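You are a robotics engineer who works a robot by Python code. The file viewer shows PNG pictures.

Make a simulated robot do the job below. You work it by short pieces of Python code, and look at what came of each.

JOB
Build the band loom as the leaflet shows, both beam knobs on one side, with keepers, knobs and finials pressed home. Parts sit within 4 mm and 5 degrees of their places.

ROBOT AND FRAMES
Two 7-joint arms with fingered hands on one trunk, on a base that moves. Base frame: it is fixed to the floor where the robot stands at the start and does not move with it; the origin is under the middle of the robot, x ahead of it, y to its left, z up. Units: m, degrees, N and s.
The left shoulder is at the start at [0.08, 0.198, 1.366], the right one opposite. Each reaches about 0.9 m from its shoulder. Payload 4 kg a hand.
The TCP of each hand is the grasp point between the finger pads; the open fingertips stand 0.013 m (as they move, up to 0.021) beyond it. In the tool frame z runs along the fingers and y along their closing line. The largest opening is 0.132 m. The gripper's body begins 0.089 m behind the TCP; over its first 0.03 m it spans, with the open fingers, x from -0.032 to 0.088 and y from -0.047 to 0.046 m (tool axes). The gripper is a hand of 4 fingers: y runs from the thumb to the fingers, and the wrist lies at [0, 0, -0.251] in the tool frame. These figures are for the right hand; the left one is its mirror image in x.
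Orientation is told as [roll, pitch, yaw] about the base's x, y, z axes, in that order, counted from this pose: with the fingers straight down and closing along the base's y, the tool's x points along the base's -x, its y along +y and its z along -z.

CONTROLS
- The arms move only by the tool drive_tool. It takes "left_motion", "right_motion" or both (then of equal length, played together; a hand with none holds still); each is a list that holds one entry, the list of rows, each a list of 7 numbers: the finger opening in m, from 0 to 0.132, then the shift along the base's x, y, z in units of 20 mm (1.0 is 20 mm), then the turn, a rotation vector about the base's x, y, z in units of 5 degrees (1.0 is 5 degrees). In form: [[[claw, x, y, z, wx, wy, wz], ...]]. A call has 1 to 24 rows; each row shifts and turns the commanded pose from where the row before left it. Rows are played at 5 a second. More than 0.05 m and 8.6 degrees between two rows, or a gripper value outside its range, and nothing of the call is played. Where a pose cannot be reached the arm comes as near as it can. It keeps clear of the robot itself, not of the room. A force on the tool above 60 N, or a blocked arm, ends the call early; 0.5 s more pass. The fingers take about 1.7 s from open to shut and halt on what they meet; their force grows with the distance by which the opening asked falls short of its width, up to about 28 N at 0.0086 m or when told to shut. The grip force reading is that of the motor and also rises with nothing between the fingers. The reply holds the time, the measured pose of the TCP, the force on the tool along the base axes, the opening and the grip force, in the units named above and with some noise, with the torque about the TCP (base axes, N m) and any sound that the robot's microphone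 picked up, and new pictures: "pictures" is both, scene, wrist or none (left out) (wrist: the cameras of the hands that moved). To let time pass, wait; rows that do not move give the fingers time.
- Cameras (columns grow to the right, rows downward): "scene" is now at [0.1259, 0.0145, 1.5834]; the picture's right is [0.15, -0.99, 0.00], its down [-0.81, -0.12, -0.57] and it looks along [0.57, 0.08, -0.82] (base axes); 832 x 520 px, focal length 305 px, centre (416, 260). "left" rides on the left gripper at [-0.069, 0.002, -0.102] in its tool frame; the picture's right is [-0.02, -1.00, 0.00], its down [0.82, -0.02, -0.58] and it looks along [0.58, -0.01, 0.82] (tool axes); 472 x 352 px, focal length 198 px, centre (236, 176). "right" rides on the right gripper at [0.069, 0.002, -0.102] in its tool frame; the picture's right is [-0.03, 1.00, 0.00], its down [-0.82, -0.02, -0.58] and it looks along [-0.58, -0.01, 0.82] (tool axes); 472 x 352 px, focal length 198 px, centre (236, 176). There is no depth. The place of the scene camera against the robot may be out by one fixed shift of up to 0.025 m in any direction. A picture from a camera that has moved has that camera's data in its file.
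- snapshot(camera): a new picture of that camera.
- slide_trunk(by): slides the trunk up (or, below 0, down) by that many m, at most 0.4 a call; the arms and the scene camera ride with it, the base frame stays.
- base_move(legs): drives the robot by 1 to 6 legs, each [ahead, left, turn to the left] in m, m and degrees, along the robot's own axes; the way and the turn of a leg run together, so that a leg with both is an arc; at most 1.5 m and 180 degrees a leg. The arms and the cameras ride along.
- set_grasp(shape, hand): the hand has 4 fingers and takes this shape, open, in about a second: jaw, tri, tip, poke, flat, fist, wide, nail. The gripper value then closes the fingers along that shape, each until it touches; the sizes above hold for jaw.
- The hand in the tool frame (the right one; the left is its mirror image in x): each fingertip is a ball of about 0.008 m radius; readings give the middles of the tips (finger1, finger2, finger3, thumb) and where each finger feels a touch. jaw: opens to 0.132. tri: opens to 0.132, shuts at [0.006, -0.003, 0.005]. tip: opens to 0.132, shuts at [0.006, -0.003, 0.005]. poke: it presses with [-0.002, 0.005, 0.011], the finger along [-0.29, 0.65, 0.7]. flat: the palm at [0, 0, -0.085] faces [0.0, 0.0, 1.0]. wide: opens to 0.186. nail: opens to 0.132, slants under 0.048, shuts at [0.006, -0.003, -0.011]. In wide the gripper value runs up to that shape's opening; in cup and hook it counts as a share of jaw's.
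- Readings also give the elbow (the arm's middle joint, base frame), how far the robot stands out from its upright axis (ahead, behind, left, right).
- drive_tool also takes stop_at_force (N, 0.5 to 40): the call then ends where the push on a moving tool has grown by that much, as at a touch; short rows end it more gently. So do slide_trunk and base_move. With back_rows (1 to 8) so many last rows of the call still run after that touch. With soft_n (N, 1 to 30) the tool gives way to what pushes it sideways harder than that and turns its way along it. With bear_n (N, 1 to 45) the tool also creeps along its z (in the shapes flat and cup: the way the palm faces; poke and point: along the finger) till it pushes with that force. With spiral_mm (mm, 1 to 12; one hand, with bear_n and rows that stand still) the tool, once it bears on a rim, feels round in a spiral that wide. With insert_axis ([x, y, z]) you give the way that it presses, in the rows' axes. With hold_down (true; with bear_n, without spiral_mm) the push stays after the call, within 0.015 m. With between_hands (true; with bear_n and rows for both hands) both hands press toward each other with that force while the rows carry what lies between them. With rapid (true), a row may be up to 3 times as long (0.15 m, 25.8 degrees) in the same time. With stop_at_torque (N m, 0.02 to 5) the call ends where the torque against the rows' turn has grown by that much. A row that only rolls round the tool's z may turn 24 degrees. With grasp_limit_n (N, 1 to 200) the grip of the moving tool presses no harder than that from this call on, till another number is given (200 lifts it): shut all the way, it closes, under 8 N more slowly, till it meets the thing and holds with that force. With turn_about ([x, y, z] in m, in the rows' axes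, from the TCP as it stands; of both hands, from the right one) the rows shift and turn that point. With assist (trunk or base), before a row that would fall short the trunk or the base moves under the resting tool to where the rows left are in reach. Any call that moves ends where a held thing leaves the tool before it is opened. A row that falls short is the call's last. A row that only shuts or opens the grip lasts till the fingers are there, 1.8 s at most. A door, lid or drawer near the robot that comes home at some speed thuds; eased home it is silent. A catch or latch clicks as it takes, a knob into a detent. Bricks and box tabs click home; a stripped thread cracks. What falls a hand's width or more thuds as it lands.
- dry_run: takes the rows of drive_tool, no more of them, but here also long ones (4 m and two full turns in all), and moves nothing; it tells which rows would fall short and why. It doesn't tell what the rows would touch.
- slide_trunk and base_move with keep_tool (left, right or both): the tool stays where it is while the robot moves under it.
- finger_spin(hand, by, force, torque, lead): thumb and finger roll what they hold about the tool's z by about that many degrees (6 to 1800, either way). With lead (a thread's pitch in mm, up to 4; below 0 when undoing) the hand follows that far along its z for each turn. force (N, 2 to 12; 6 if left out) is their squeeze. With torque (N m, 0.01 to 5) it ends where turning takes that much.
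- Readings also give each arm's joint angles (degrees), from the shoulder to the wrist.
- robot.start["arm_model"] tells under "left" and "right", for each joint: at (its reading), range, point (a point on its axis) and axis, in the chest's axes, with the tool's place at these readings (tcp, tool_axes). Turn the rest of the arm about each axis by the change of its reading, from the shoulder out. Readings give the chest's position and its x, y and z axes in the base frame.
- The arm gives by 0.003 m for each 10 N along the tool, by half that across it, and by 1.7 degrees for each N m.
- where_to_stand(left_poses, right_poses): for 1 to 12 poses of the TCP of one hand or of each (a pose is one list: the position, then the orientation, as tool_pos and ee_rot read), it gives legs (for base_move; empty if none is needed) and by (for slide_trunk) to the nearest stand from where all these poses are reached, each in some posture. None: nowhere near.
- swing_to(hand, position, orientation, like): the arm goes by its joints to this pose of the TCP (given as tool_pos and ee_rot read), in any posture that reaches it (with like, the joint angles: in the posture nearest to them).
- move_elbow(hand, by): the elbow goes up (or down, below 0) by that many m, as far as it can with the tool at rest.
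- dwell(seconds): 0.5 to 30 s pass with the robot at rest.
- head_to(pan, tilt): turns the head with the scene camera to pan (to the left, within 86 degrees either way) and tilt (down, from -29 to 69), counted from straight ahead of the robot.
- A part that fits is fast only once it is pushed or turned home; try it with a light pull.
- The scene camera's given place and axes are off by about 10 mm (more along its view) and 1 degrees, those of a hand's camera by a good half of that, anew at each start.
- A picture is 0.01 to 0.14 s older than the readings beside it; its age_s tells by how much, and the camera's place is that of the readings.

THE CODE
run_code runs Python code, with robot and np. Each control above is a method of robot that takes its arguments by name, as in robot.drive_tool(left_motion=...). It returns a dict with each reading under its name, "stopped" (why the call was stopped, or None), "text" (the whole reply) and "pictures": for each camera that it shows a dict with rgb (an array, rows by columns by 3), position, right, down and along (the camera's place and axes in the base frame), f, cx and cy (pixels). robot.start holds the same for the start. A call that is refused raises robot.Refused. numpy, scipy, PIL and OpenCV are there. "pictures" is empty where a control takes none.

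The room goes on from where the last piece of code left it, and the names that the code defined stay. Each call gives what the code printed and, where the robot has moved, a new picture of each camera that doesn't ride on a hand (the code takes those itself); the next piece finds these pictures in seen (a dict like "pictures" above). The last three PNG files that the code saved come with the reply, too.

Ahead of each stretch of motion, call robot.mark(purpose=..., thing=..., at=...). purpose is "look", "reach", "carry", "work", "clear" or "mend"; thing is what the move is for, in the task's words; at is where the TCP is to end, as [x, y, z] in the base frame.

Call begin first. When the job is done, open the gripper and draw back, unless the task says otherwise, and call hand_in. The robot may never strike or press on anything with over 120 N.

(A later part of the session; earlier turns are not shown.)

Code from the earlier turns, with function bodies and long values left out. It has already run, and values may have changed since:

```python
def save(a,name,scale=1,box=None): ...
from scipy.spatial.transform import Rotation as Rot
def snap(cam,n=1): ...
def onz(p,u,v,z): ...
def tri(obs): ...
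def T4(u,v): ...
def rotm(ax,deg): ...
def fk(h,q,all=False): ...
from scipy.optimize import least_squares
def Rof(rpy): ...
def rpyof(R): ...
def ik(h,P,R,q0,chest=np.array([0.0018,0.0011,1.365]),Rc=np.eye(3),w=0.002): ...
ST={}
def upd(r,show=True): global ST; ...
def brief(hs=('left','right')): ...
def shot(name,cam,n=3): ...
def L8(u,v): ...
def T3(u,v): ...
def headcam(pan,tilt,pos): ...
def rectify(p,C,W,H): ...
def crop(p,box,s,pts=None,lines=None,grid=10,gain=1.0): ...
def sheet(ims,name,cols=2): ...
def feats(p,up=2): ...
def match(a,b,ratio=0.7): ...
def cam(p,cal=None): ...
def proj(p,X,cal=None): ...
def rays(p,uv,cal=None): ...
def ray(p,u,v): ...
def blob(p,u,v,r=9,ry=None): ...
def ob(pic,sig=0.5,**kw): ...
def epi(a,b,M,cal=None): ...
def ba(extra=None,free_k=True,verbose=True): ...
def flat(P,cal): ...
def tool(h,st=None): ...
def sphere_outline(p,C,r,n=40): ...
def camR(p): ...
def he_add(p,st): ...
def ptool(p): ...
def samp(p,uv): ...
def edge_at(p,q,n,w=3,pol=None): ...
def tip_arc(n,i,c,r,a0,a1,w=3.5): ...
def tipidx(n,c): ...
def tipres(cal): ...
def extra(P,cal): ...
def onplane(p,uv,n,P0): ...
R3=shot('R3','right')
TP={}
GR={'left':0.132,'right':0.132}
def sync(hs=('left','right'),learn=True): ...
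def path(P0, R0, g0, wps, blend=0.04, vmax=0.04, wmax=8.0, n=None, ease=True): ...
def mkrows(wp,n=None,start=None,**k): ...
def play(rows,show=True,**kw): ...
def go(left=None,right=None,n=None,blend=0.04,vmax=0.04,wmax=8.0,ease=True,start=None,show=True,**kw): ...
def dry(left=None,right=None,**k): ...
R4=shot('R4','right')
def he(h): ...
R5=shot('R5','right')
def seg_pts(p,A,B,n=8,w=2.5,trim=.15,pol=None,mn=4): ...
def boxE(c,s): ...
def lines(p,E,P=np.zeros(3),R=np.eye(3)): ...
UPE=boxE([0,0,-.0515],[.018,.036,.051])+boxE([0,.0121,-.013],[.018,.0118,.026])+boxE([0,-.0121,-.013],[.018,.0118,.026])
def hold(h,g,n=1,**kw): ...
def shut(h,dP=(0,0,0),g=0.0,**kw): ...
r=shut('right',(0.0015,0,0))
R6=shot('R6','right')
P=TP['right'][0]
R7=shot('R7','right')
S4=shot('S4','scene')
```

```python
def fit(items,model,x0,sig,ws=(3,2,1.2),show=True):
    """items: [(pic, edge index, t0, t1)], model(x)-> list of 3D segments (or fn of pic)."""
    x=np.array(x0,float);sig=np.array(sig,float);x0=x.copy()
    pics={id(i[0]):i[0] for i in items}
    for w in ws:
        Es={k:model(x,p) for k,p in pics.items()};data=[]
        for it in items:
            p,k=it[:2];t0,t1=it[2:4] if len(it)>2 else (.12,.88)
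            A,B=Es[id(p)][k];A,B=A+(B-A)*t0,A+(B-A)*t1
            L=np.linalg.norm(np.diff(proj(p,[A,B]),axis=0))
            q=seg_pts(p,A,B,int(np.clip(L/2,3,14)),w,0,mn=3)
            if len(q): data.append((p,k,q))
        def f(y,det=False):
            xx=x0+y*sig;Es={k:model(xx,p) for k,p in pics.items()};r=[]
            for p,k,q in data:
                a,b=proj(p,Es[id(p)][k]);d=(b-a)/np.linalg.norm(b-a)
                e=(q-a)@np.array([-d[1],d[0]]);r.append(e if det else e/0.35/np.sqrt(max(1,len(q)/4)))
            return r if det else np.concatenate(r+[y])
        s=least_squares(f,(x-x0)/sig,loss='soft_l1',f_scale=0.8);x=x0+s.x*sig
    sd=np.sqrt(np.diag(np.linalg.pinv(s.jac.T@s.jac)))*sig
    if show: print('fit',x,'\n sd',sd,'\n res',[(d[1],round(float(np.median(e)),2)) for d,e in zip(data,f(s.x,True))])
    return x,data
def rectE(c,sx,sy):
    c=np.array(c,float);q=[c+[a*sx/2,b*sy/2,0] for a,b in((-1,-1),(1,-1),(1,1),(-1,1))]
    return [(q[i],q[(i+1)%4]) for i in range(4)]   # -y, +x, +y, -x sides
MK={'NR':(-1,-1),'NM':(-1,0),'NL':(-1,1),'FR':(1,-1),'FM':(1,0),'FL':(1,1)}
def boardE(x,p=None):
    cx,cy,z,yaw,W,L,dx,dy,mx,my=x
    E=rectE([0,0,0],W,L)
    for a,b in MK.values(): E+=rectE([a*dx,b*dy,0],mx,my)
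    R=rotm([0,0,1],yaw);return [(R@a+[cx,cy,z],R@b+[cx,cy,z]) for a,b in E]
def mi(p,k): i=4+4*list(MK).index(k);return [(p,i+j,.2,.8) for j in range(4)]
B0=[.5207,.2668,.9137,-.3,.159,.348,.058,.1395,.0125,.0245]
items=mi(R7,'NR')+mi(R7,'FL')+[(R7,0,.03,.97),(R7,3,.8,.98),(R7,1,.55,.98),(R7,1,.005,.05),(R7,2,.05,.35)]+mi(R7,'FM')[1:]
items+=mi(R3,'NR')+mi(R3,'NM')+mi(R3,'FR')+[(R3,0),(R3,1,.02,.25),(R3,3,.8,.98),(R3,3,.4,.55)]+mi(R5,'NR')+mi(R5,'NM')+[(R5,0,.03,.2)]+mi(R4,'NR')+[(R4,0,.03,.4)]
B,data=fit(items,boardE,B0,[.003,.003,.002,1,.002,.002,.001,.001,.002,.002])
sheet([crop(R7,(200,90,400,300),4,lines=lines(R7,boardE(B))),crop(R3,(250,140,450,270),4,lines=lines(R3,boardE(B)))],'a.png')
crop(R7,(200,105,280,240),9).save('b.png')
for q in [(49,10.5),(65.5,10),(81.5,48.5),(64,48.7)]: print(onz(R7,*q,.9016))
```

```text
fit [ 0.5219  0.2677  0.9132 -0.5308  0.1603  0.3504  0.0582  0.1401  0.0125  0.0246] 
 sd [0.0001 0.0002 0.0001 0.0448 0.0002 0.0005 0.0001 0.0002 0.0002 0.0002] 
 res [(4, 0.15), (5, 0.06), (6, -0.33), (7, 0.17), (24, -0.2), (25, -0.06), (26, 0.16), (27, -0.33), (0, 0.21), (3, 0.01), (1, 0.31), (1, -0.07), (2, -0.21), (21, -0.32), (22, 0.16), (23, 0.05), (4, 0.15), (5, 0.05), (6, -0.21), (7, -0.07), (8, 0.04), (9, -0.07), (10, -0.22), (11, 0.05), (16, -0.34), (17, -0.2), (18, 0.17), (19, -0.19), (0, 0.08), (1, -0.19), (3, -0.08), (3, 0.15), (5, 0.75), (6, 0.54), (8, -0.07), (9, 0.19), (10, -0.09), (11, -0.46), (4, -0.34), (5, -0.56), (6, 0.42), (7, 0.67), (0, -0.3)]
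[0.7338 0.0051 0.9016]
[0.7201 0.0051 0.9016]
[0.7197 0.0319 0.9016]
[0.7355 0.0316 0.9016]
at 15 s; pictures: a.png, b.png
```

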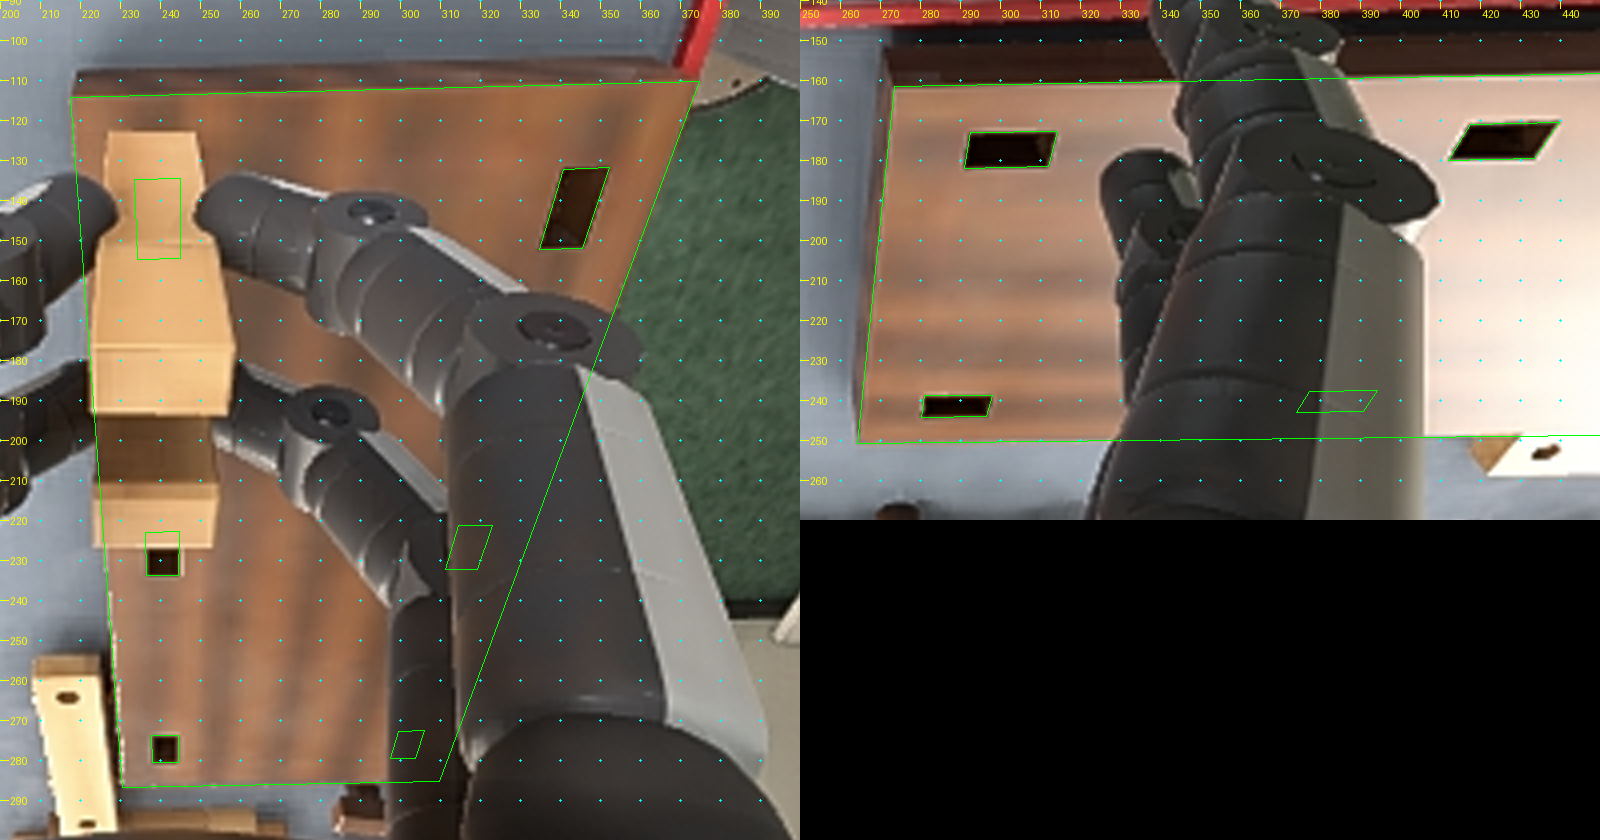

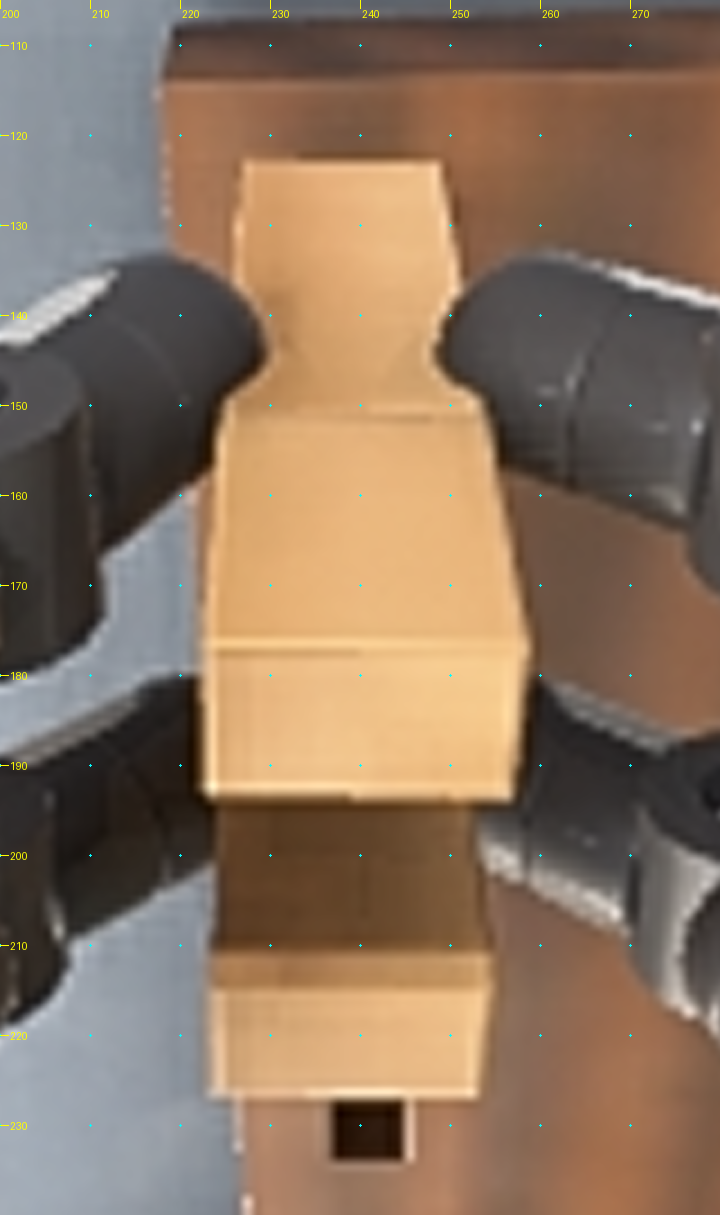

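```python
def pose(x): return np.array(x[:3]),Rot.from_rotvec(np.radians(x[3:6])).as_matrix()
def place(E,x):
    P,R=pose(x);return [(R@np.array(a,float)+P,R@np.array(b,float)+P) for a,b in E]
def upE(s=1,H=.077):
    # origin: middle of the top; s=+1 seen from -y, s=-1 seen from +y
    a,b=.009,.018*s
    return [([-a,-b,0],[a,-b,0]),([-a,b,0],[a,b,0]),([-a,-b,-H],[a,-b,-H]),
        ([-a,-b,0],[-a,-b,-H]),([a,-b,0],[a,-b,-H]),([-a,-b,0],[-a,b,0]),([a,-b,0],[a,b,0]),([-a,-b,-.026],[a,-b,-.026])]
def upitems(p): return [(p,0),(p,1),(p,2),(p,3,.03,.28),(p,4,.03,.28),(p,3,.72,.97),(p,4,.72,.97),(p,5,.03,.25),(p,6,.03,.25),(p,5,.75,.97),(p,6,.75,.97)]
for p,x0 in [(R4,[.7258,.0195,.983,0,0,0]),(R5,[.7258,.0207,.983,0,0,0])]:
    fit([(p,0),(p,1),(p,2),(p,3),(p,4),(p,5,.03,.25),(p,6,.03,.25),(p,5,.75,.97),(p,6,.75,.97)],lambda x,p:place(upE(1,x[6]),x),x0+[.077],[.002,.002,.002,.3,.3,1,.002],ws=(2,1.5,1))
P,R=ptool(R7)
x,d=fit(upitems(R7),lambda x,p:place(upE(),x),list(P+[-.0005,0,.0293])+[0,0,-2],[.002,.002,.001,1.5,1.5,4],ws=(2.5,1.5,1))
print(x[:3]-P)
crop(R7,(200,105,280,240),9,lines=lines(R7,place(upE(),x))).save('b.png')
```

```text
fit [0.7259 0.0188 0.9845 0.0933 0.1579 0.0813 0.0766] 
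 sd [0.0001 0.0004 0.0009 0.27   0.2476 0.3724 0.0016] 
 res [(0, 0.03), (1, -0.05), (2, -0.05), (3, 0.0), (4, -0.02), (5, -0.01), (6, 0.07), (5, -0.04), (6, 0.1)]
fit [0.726  0.0199 0.9843 1.0216 0.1071 0.0152 0.0785] 
 sd [0.0001 0.0003 0.0004 0.3454 0.1781 0.2594 0.0016] 
 res [(0, 0.15), (1, -0.19), (2, -0.13), (3, -0.01), (4, 0.08), (5, 0.3), (6, 0.02), (5, 0.16), (6, -0.3)]
fit [ 0.581   0.103   1.0365  0.0907 -0.1031 -3.2755] 
 sd [0.0001 0.0002 0.0003 0.1469 0.1239 0.2752] 
 res [(0, 0.14), (1, -0.26), (2, 0.09), (3, -0.07), (4, -0.03), (3, -0.02), (4, 0.06), (5, 0.21), (6, -0.16), (5, 0.32), (6, -0.31)]
[-0.0002 -0.0014  0.0324]
at 15 s; pictures: b.png
```

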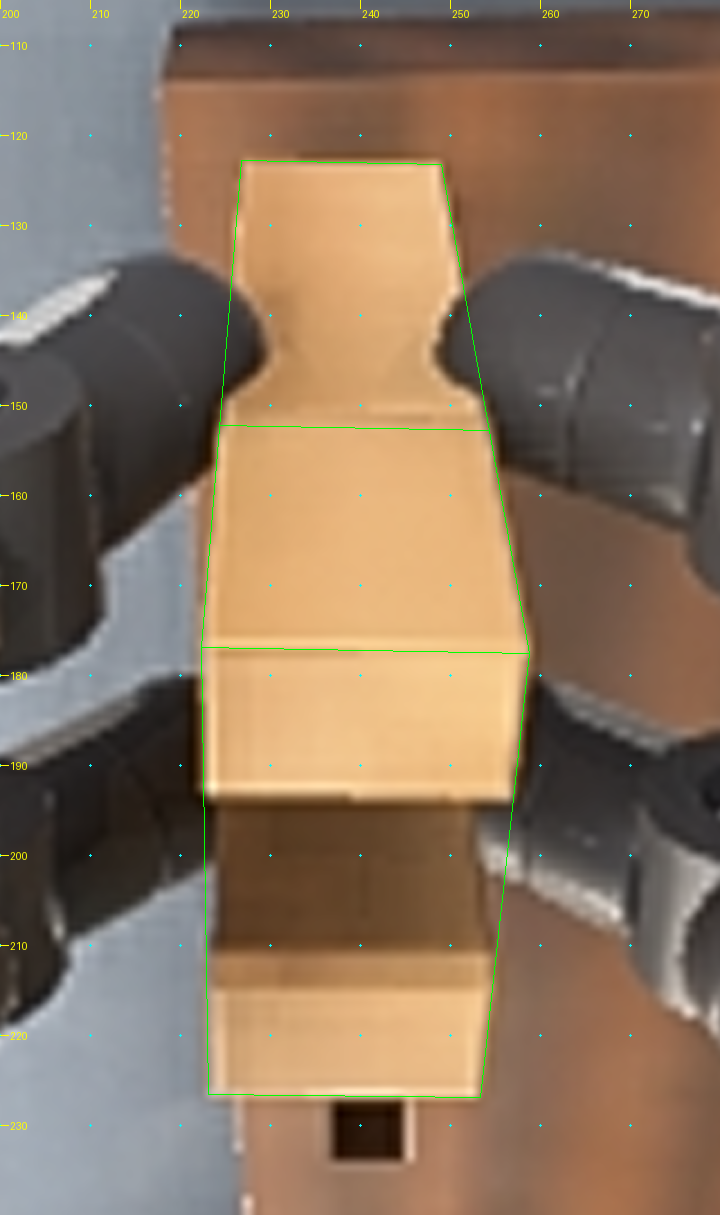

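```python
def mort(k,Bx=None):
    Bx=B if Bx is None else Bx
    a,b=MK[k];return rotm([0,0,1],Bx[3])@[a*.058,b*.14,0]+Bx[:3]
def inhand(p,x):
    P,R=ptool(p);Po,Ro=pose(x);return R.T@(Po-P),R.T@Ro
def tcp_for(ih,Po,Ro):
    R=Ro@ih[1].T;return np.array(Po)-R@ih[0],R
x[1]+=0.0005;x[2]-=0.0008
IH=inhand(R7,x);Rb=rotm([0,0,1],B[3])
Pt,Rt=tcp_for(IH,mort('FR')+[0,0,.077],Rb);print(Pt,rpyof(Rt))
go(right=[(Pt+[0,-0.002,0.036],Rt,None),(Pt+[0,0,0.026],Rt,None)],vmax=0.015,blend=.005)
print(TP['right'][0]-Pt)
```

```text
[0.5786 0.1281 0.9585] [ 0.2716  0.2134 92.4326]
t 16.7 stopped: None base [0.088, 0.1127, -0.0] chest [0.0939, 0.1168, 1.3729]
  right [0.5763, 0.1288, 0.9816] [0.2, -0.2, 92.3] F [0.5, -0.4, 0.1] T [0.01, -0.01, 0.01] w 0.0125 g 19.9 q [-27.5, -4.3, 69.9, 43.6, 125.8, 140.6, -29.4]
   exact right [0.5775 0.1285 0.9832] [ 0.16 -0.18 92.25]
   > right_touch: [[0.0193, 0.0089, 0.0047], [-0.0169, 0.008, 0.0046], [-0.0161, -0.0094, 0.0054], [0.0188, -0.0072, 0.0051]]
   > right joints allow a turn about the tool's z of: [220.0, -150.0]
[-0.0011  0.0004  0.0247]
at 17 s; pictures: scene
```

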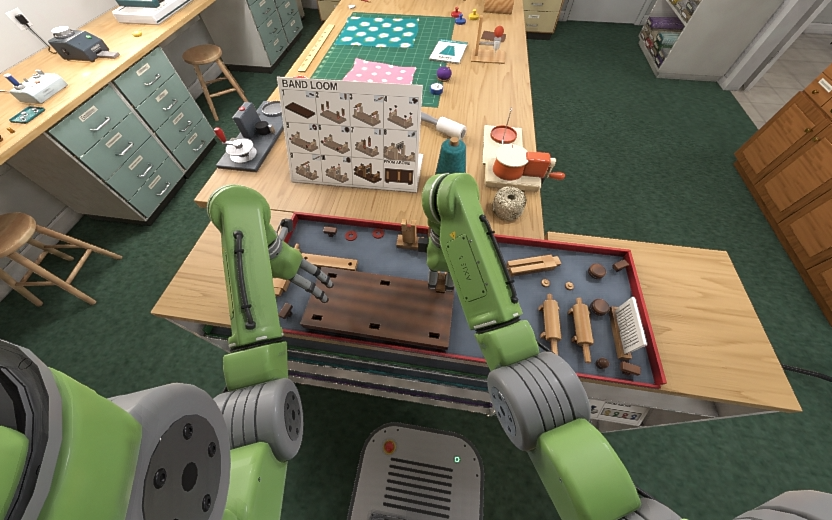

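```python
R8=shot('R8','right')
BD=[.160,.350,.058,.140,.0125,.0246]
def fitboard(items,z=None,show=True):
    x,d=fit(items,lambda x,p:boardE(list(x)+BD),list(B[:4]),[.003,.003,.0005,.5],ws=(3,1.5,1),show=show);return np.r_[x,BD]
B8=fitboard(mi(R8,'NR')+mi(R8,'FL')+[(R8,0,.03,.8),(R8,3,.8,.98),(R8,1,.65,.98),(R8,2,.05,.35)])
x,d=fit(upitems(R8),lambda x,p:place(upE(),x),list(ptool(R8)[0]+ptool(R8)[1]@IH[0])+[0,0,-.5],[.002,.002,.0005,1.5,1.5,4],ws=(2,1.5,1))
Po,Ro=pose(x);print('tenon tip',Po+Ro@[0,0,-.097],'mortise',mort('FR',B8))
crop(R8,(150,60,420,300),5,lines=lines(R8,boardE(B8))).save('a.png')
```

```text
fit [ 0.5212  0.268   0.9139 -0.5997] 
 sd [0.0002 0.0001 0.0002 0.0645] 
 res [(4, 0.04), (5, 0.0), (6, 0.22), (7, 0.13), (24, -0.25), (25, -0.6), (26, 0.0), (27, -0.27), (0, 0.04), (3, -0.18), (1, 0.14), (2, -0.13)]
fit [ 0.5775  0.1267  1.0158  0.4164  0.0251 -0.7406] 
 sd [0.0001 0.0002 0.0002 0.1415 0.1231 0.2055] 
 res [(0, 0.13), (1, -0.25), (2, 0.12), (3, 0.12), (4, 0.12), (3, -0.07), (4, 0.06), (5, 0.13), (6, 0.07), (5, 0.14), (6, -0.11)]
tenon tip [0.5775 0.1274 0.9188] mortise [0.5777 0.1274 0.9139]
at 17 s; pictures: a.png
```

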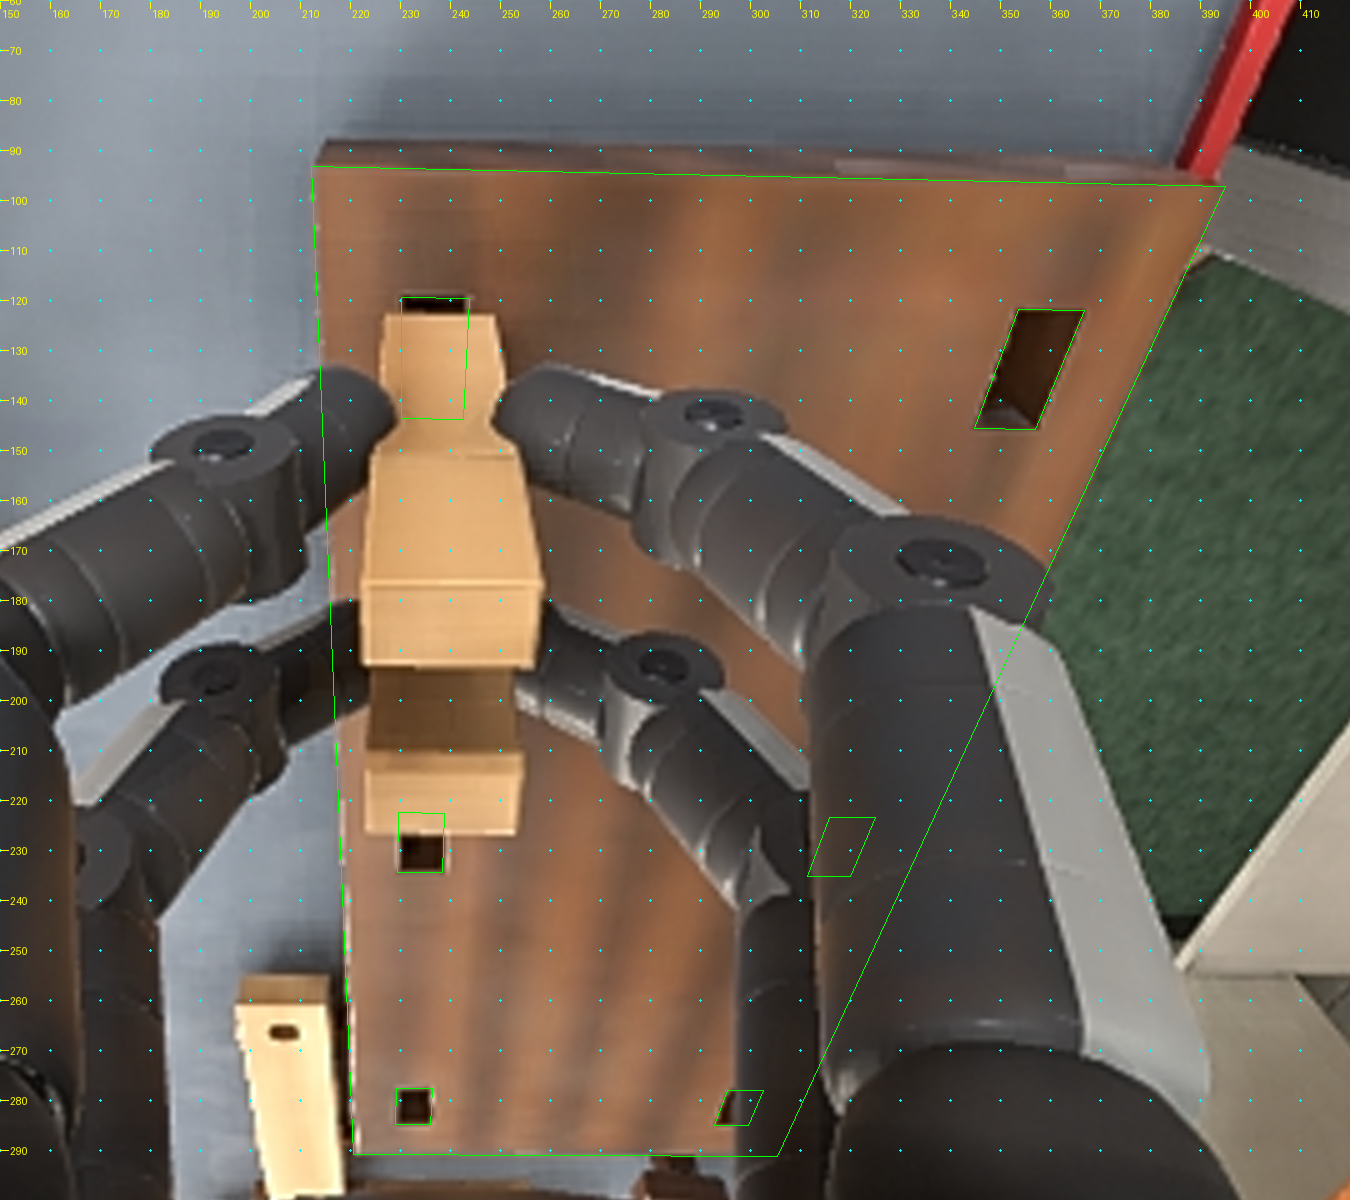

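```python
def push(h,d,step=0.004,**kw):
    d=np.array(d,float);n=max(1,int(np.ceil(np.linalg.norm(d)/step)))
    return play({h:[[GR[h]]+list(d/n/.02)+[0,0,0]]*n},**kw)
r=push('right',[0.0002,0,-0.029],stop_at_force=7)
R9=shot('R9','right');crop(R9,(150,60,420,300),4).save('a.png')
```

```text
t 19.1 stopped: stopped in row 8 (right hand): the force on the tool changed by as much as was asked; the commanded pose now lies on the row's line, as far along as the tool got base [0.088, 0.1127, -0.0] chest [0.0942, 0.117, 1.3728]
  right [0.5758, 0.1273, 0.9594] [0.2, -0.1, 92.3] F [1.0, -1.1, -1.7] T [0.02, 0.0, 0.0] w 0.0132 g 27.6 q [-27.4, -4.1, 65.5, 45.8, 128.7, 136.6, -26.5]
   exact right [0.5783 0.1283 0.9595] [ 0.15 -0.1  92.29]
   > right_touch: [[0.0186, 0.0096, 0.005], [-0.0165, 0.0077, 0.0036], [-0.0165, -0.0097, 0.0045], [0.0183, -0.0079, 0.0034]]
   > right joints allow a turn about the tool's z of: [220.0, -160.0]
   > stopped in row 8 (right hand): the force on the tool changed by as much as was asked; the commanded pose now lies on the row's line, as far along as the tool got
at 19 s; pictures: scene, a.png
```

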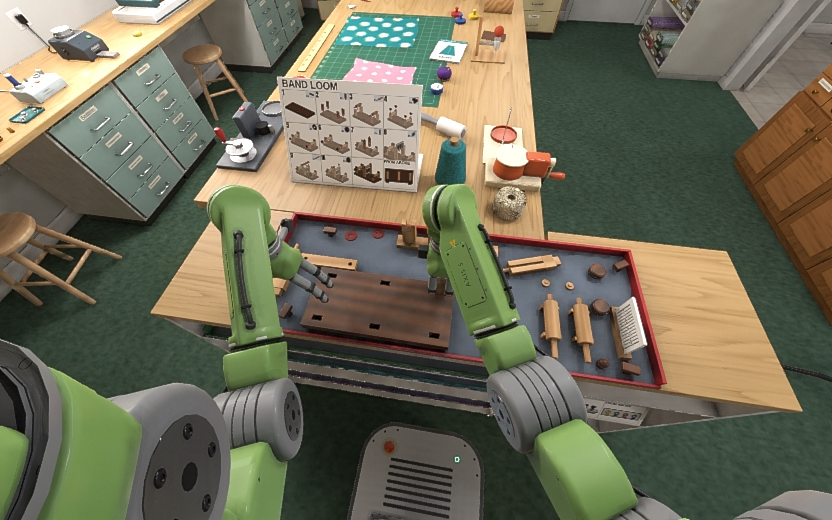

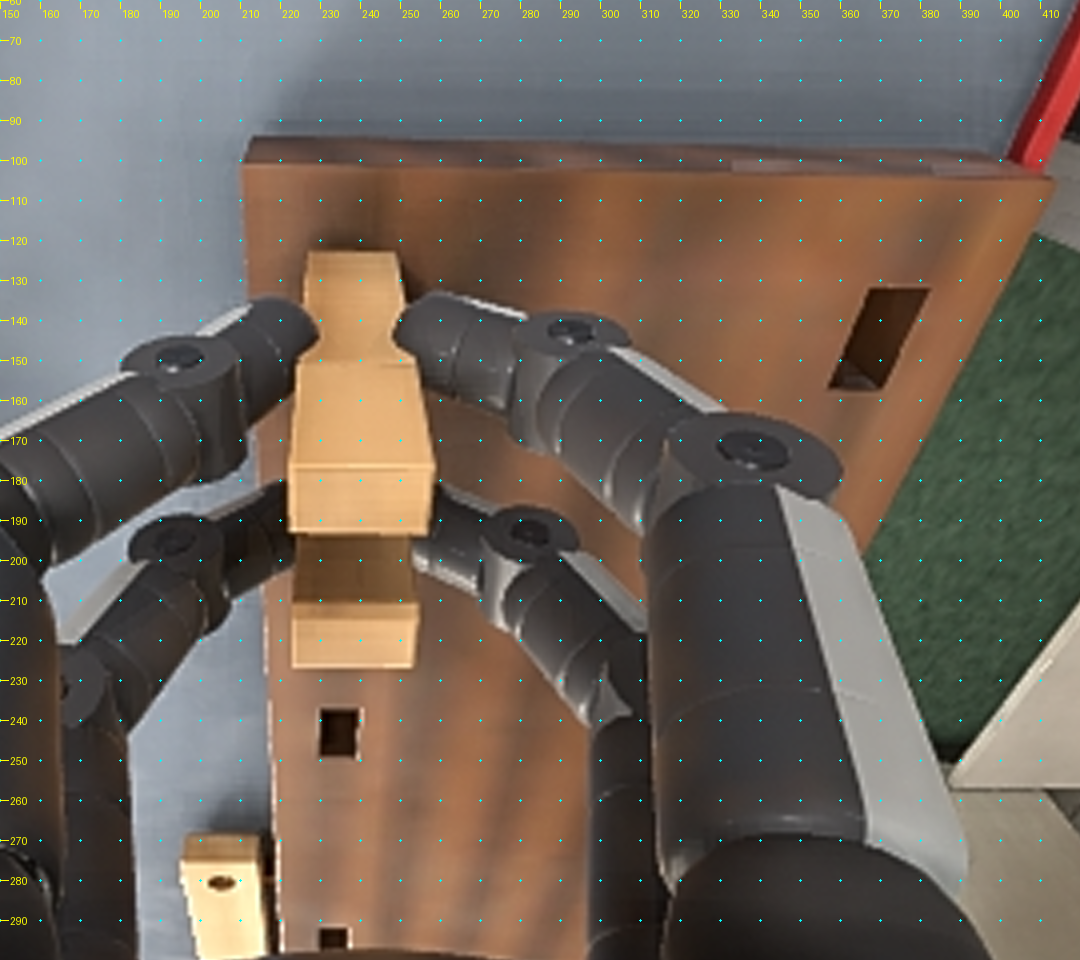

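```python
robot.mark(purpose='clear',thing='upright',at=[0.578,0.128,1.015])
hold('right',0.034,show=False)
robot.mark(purpose='reach',thing='second upright',at=[0.726,0.0895,0.953])
P=TP['right'][0]
go(right=[([P[0],P[1],1.025],None,0.036),([0.726,0.0895,1.025],[0,0,90],0.036),([0.726,0.0895,0.953],None,0.032)],blend=0.022,vmax=0.035)
R10=shot('R10','right')
def upfree(p): return [(p,0),(p,1),(p,2),(p,3),(p,4),(p,5,.03,.25),(p,6,.03,.25),(p,5,.75,.97),(p,6,.75,.97)]
x,d=fit(upfree(R10),lambda x,p:place(upE(),x),[.726,.0895,.9843,0,0,0],[.002,.002,.0007,.5,.5,1],ws=(3,1.5,1))
print(x[:3]-TP['right'][0])
crop(R10,(160,90,320,250),6,lines=lines(R10,place(upE(),x))).save('a.png')
```

```text
t 22.7 stopped: None base [0.088, 0.1127, -0.0] chest [0.0958, 0.1174, 1.374]
  right [0.7236, 0.089, 0.9518] [0.3, 0.3, 90.0] F [-0.3, 0.3, 0.5] T [-0.04, -0.03, -0.01] w 0.0325 g 0.1 q [-17.5, 37.0, 30.5, 29.0, 139.3, 119.3, -23.2]
   exact right [0.7256 0.0897 0.9538] [ 0.23  0.31 90.03]
   > right joints allow a turn about the tool's z of: [200.0, -150.0]
fit [ 0.7263  0.0882  0.9862  0.4472 -0.1303  0.0888] 
 sd [0.0001 0.0002 0.0003 0.1622 0.1776 0.2059] 
 res [(0, 0.1), (1, -0.25), (2, 0.11), (3, -0.1), (4, 0.01), (5, 0.0), (6, -0.07), (5, 0.04), (6, -0.09)]
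[ 0.0008 -0.0015  0.0324]
at 23 s; pictures: scene, a.png
```

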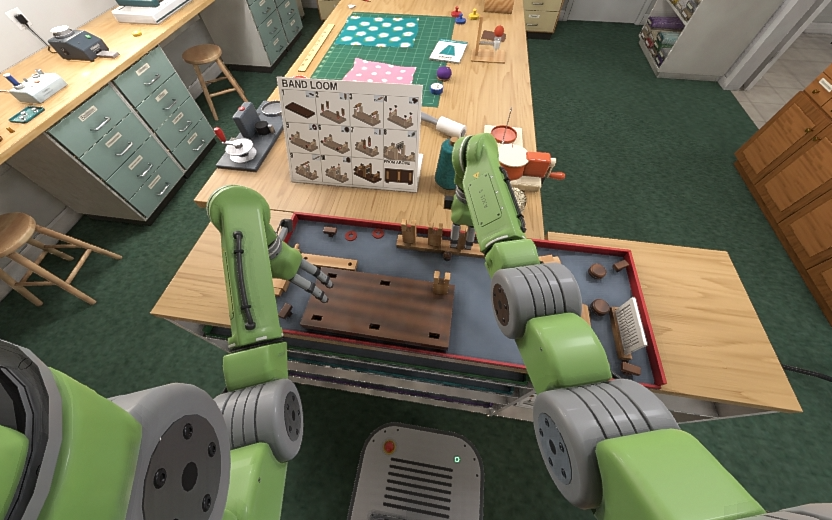

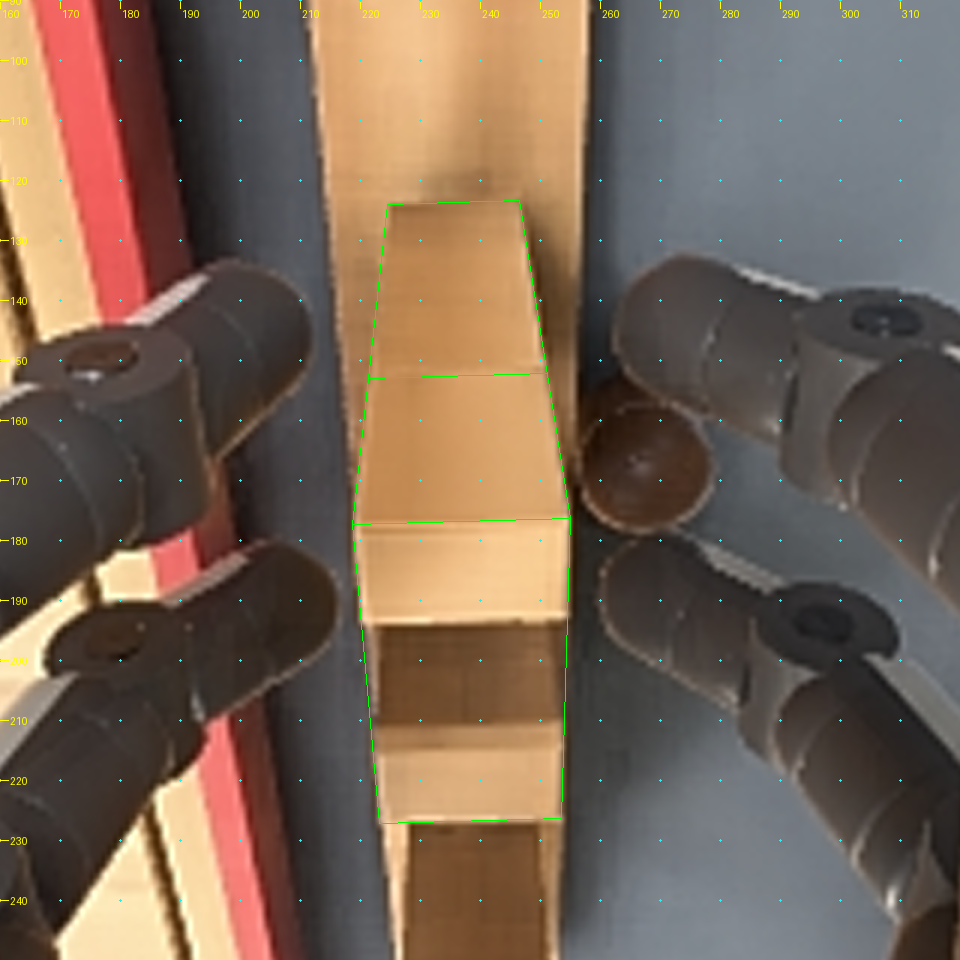

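```python
shut('right',(0.0007,-0.0005,0))
robot.mark(purpose='carry',thing='second upright',at=list(mort('NR')+[0,0,.046]))
P=TP['right'][0];m=mort('NR')
go(right=[(P+[0,0,0.05],None,None),([0.62,0.06,1.005],None,None),([0.50,0.06,1.003],None,None),([m[0],m[1]-.001,0.998],[0,0,90],None),([m[0],m[1],0.986],None,None)],blend=0.03,vmax=0.035)
R11=shot('R11','right')
P,R=ptool(R11)
x,d=fit(upitems(R11),lambda x,p:place(upE(),x),list(P+[0,-.001,.0322])+[0,0,-1.5],[.002,.002,.0007,1.5,1.5,4],ws=(2.5,1.5,1))
crop(R11,(60,60,330,300),5,lines=lines(R11,boardE(B))+lines(R11,place(upE(),x))).save('a.png')
```

```text
t 24.3 stopped: None base [0.088, 0.1127, -0.0] chest [0.0957, 0.1174, 1.374]
  right [0.725, 0.0903, 0.9519] [0.3, 0.3, 90.0] F [-0.6, 0.3, 0.3] T [-0.04, 0.05, 0.0] w 0.0111 g 19.4 q [-17.4, 37.6, 29.9, 28.8, 139.5, 118.8, -23.1]
   exact right [0.727  0.0902 0.9539] [ 0.26  0.25 90.05]
   > right_touch: [[0.0187, 0.0111, 0.0056], [-0.0169, 0.0083, 0.0049], [-0.016, -0.0092, 0.0059], [0.0185, -0.0077, 0.0046]]
   > right joints allow a turn about the tool's z of: [200.0, -150.0]
t 27.2 stopped: None base [0.088, 0.1127, -0.0] chest [0.0934, 0.1162, 1.3721]
  right [0.4601, 0.1275, 0.9846] [-0.4, -0.1, 89.9] F [-0.1, -0.4, 0.5] T [0.0, -0.03, 0.01] w 0.0104 g 19.3 q [-36.1, -30.8, 78.3, 67.2, 116.5, 151.8, -27.4]
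   exact right [0.4615 0.1278 0.9859] [-0.32 -0.07 90.  ]
   > right_touch: [[0.0188, 0.0098, 0.0043], -, -, [0.0195, -0.0093, 0.0054]]
   > right joints allow a turn about the tool's z of: [210.0, -150.0]
fit [ 0.4615  0.1251  1.022  -0.5172  1.0458  0.5909] 
 sd [0.0001 0.0004 0.0005 0.1934 0.1584 0.3664] 
 res [(0, -0.06), (1, 0.59), (2, 0.03), (3, 0.44), (4, -0.4), (3, -0.29), (4, 0.2), (5, 0.37), (6, 0.02), (5, -0.45), (6, 0.65)]
at 27 s; pictures: scene, a.png
```

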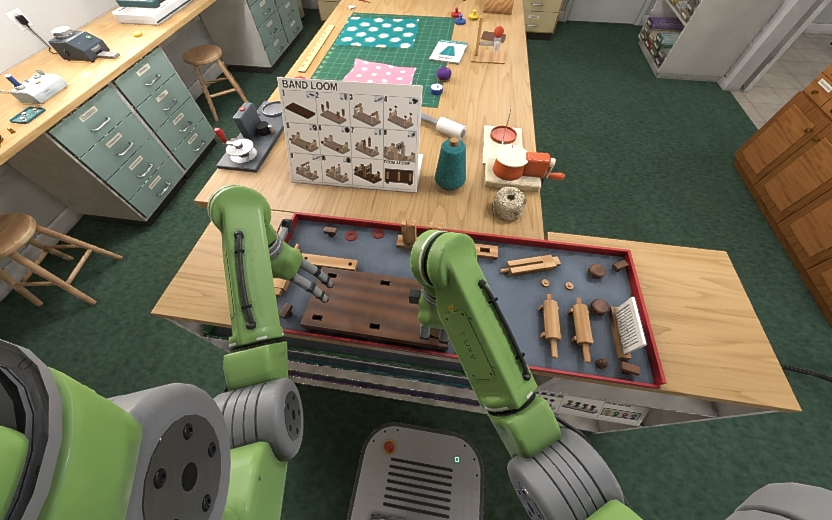

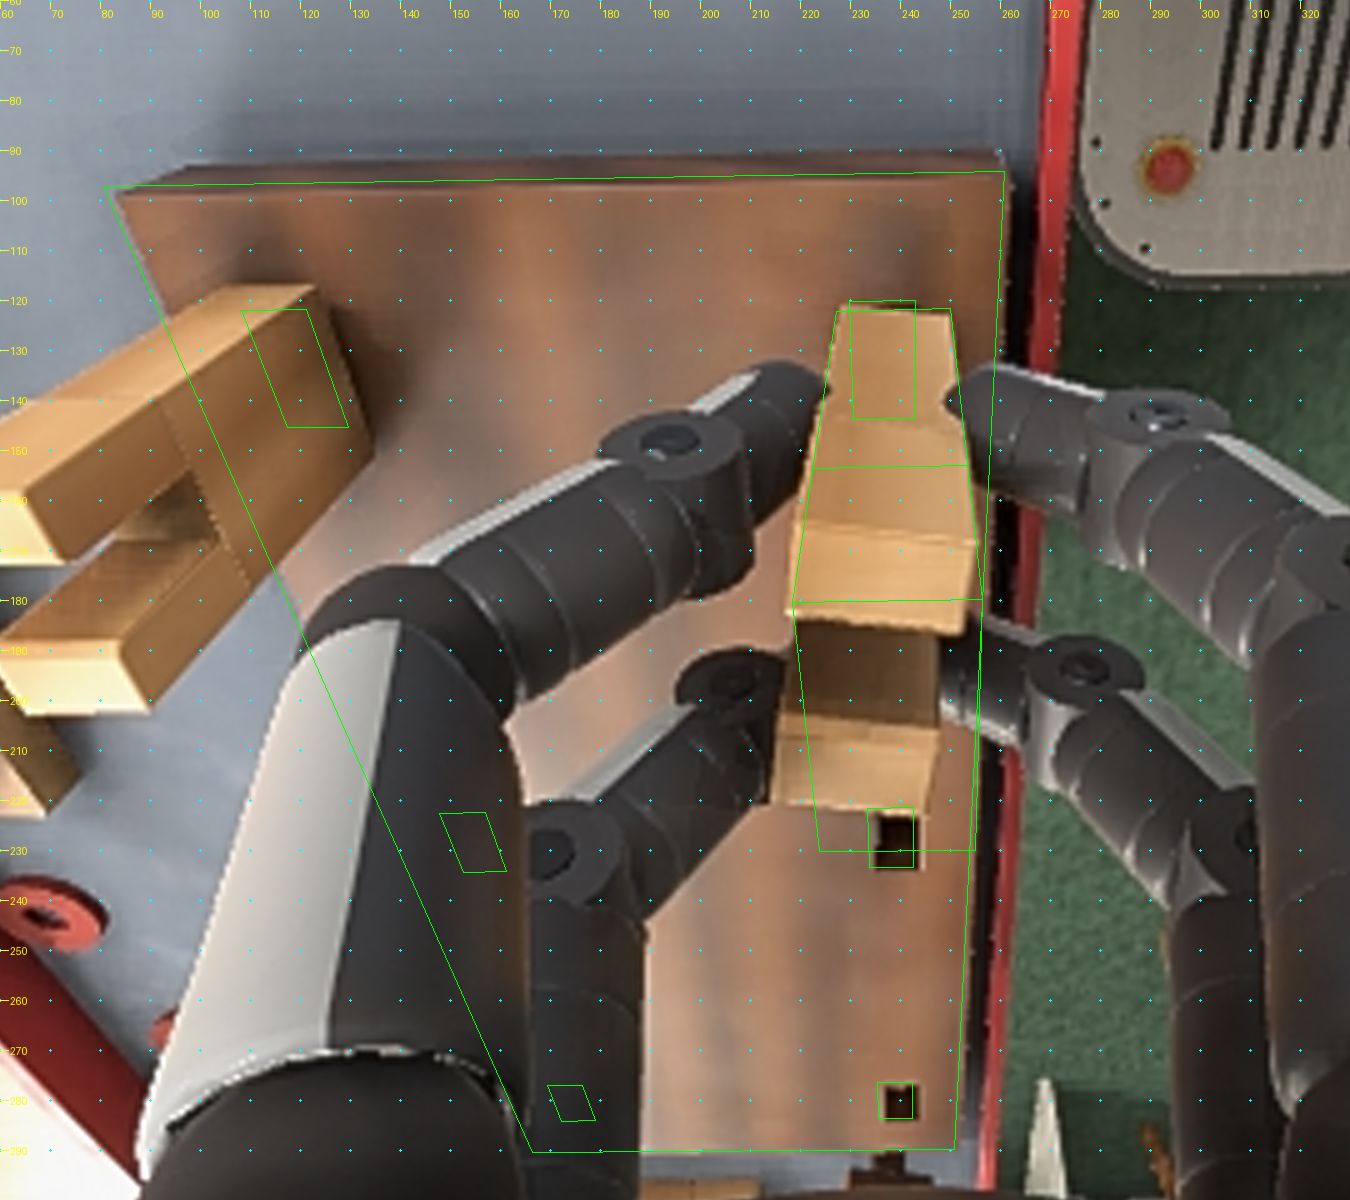

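```python
print(ST['right_fingertips'])
def pnp(p,X,uv,x0,sig):
    x0=np.array(x0,float);sig=np.array(sig,float)
    def f(y):
        P,R=pose(x0+y*sig);return np.r_[(proj(p,np.array(X)@R.T+P)-uv).ravel()/.5,y]
    s=least_squares(f,np.zeros(6));print('pnp res',(s.fun[:-6]*.5).round(1));return x0+s.x*sig
a,b=.009,.018
x=pnp(R11,[[a,-b,0],[-a,-b,0],[a,b,0],[-a,b,0],[a,-b,-.077],[-a,-b,-.077]],[(218.3,164.3),(255.3,168.2),(214,220.5),(245,223),(228,121),(250.3,122.5)],x,[.005,.005,.003,10,10,10]);print(x)
x,d=fit(upitems(R11),lambda x,p:place(upE(),x),x,[.002,.002,.001,2,2,3],ws=(1.5,1,1))
B11=fitboard(mi(R11,'NL')+mi(R11,'NM')[1:]+[(R11,0,.05,.97),(R11,3,.85,.98),(R11,3,.02,.45),(R11,1,.005,.06),(R11,2,.6,.95)])
Po,Ro=pose(x);print('tenon tip',Po+Ro@[0,0,-.097],'mortise',mort('NR',B11),'tcp',ptool(R11)[0])
IH=inhand(R11,x);print(IH[0],Ro.T@(ptool(R11)[0]+ptool(R11)[1]@[.018,0,.005]-Po))
crop(R11,(190,100,290,240),8,lines=lines(R11,boardE(B11))+lines(R11,place(upE(),x))).save('a.png')
```

```text
[[0.0184, 0.0138, 0.0049], [-0.0183, 0.0082, 0.0036], [-0.0176, -0.0018, -0.0014], [0.0207, -0.0132, 0.0045]]
pnp res [-0.3 -0.1  0.1  0.2  0.  -0.4  0.4  0.3  0.1 -0.5 -0.2  0.6]
[ 0.4643  0.12    1.0189  4.0062  1.708  -7.7064]
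fit [ 0.4643  0.1199  1.0189  4.2835  1.5382 -8.4287] 
 sd [0.0001 0.0002 0.0003 0.1566 0.1238 0.3044] 
 res [(0, 0.27), (1, -0.5), (2, 0.19), (3, 0.0), (4, 0.12), (3, -0.08), (4, 0.03), (5, 0.39), (6, -0.24), (5, 0.49), (6, -0.37)]
fit [ 0.5199  0.2686  0.9135 -0.3335] 
 sd [0.0001 0.0002 0.0002 0.0494] 
 res [(12, -0.33), (13, -0.14), (14, 0.02), (15, -0.11), (9, 0.11), (10, 0.02), (11, -0.11), (0, 0.05), (3, 0.02), (3, 0.01), (1, -0.0), (2, 0.01)]
tenon tip [0.4622 0.1273 0.9222] mortise [0.461  0.129  0.9135] tcp [0.4615 0.1278 0.9859]
[ 0.0079 -0.003  -0.033 ] [-0.0001 -0.0131 -0.0372]
at 27 s; pictures: a.png
```

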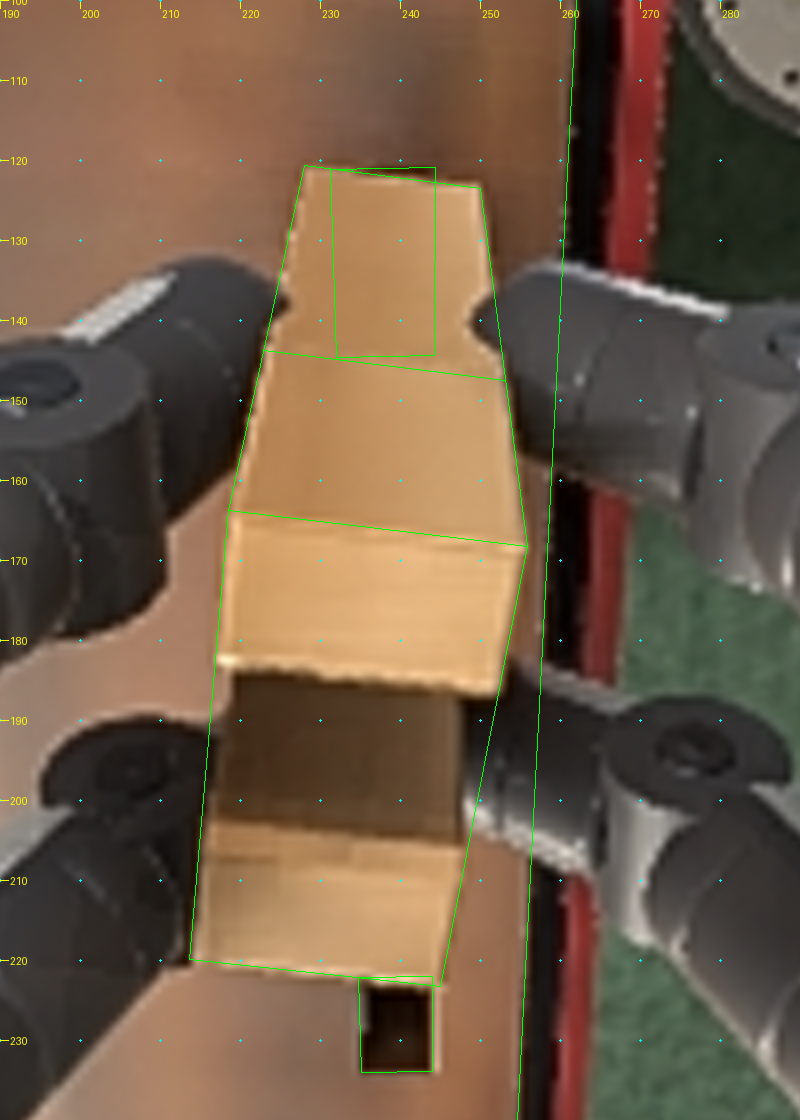

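```python
robot.mark(purpose='mend',thing='second upright',at=list(mort('NR')+[0,0,.046]))
Pt,Rt=tcp_for(IH,mort('NR',B11)+[0,0,.077+.024],rotm([0,0,1],-.45));print(Pt,rpyof(Rt))
go(right=[(Pt,Rt,None)],wmax=4)
def up_check(h,name,k,items_fn,ih,s=1):
    p=shot(name,h);P,R=ptool(p)
    x0=np.r_[P+R@ih[0],np.degrees(Rot.from_matrix(R@ih[1]).as_rotvec())]
    x,d=fit(upitems(p),lambda x,p:place(upE(s),x),x0,[.002,.002,.0007,1.5,1.5,3],ws=(2.5,1.5,1))
    Bx=fitboard(items_fn(p));Po,Ro=pose(x);tip=Po+Ro@[0,0,-.097]
    print('tenon tip',tip,'mortise',mort(k,Bx),'diff',mort(k,Bx)-tip)
    crop(p,(80,60,420,300),4,lines=lines(p,boardE(Bx))+lines(p,place(upE(s),x))).save('a.png')
    return x,Bx,mort(k,Bx)-tip,inhand(p,x)
x,B12,dv,IH=up_check('right','R12','NR',lambda p:mi(p,'NL')+[(p,0,.05,.97),(p,3,.85,.98),(p,3,.02,.2),(p,1,.005,.06),(p,2,.6,.95)],IH)
```

```text
[0.4582 0.134  0.981 ] [-1.5396  4.3153 97.9348]
t 28.5 stopped: None base [0.088, 0.1127, -0.0] chest [0.0933, 0.1166, 1.3793]
  right [0.4579, 0.1322, 0.979] [-1.2, 3.9, 97.9] F [0.1, 0.4, -0.8] T [0.01, 0.0, -0.02] w 0.0104 g 19.2 q [-39.9, -31.3, 80.1, 62.9, 115.7, 147.6, -29.9]
   exact right [0.4584 0.1316 0.9805] [-1.36  3.93 98.06]
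   > right_touch: [[0.0186, 0.0097, 0.0055], -, -, [0.0194, -0.009, 0.0049]]
   > right joints allow a turn about the tool's z of: [210.0, -150.0]
fit [ 0.4613  0.1263  1.0142  0.3305  0.2144 -0.1663] 
 sd [0.0001 0.0002 0.0002 0.1425 0.1251 0.1982] 
 res [(0, 0.09), (1, -0.14), (2, 0.06), (3, 0.14), (4, 0.02), (3, -0.12), (4, 0.01), (5, 0.1), (6, -0.03), (5, 0.11), (6, -0.14)]
fit [ 0.5208  0.2675  0.9135 -0.4373] 
 sd [0.0001 0.0002 0.0002 0.0507] 
 res [(12, -0.62), (13, -0.14), (14, 0.18), (15, -0.25), (0, 0.09), (3, -0.11), (3, 0.11), (1, 0.01), (2, -0.53)]
tenon tip [0.4609 0.1268 0.9172] mortise [0.4618 0.128  0.9135] diff [ 0.0009  0.0011 -0.0037]
at 29 s; pictures: scene, a.png
```

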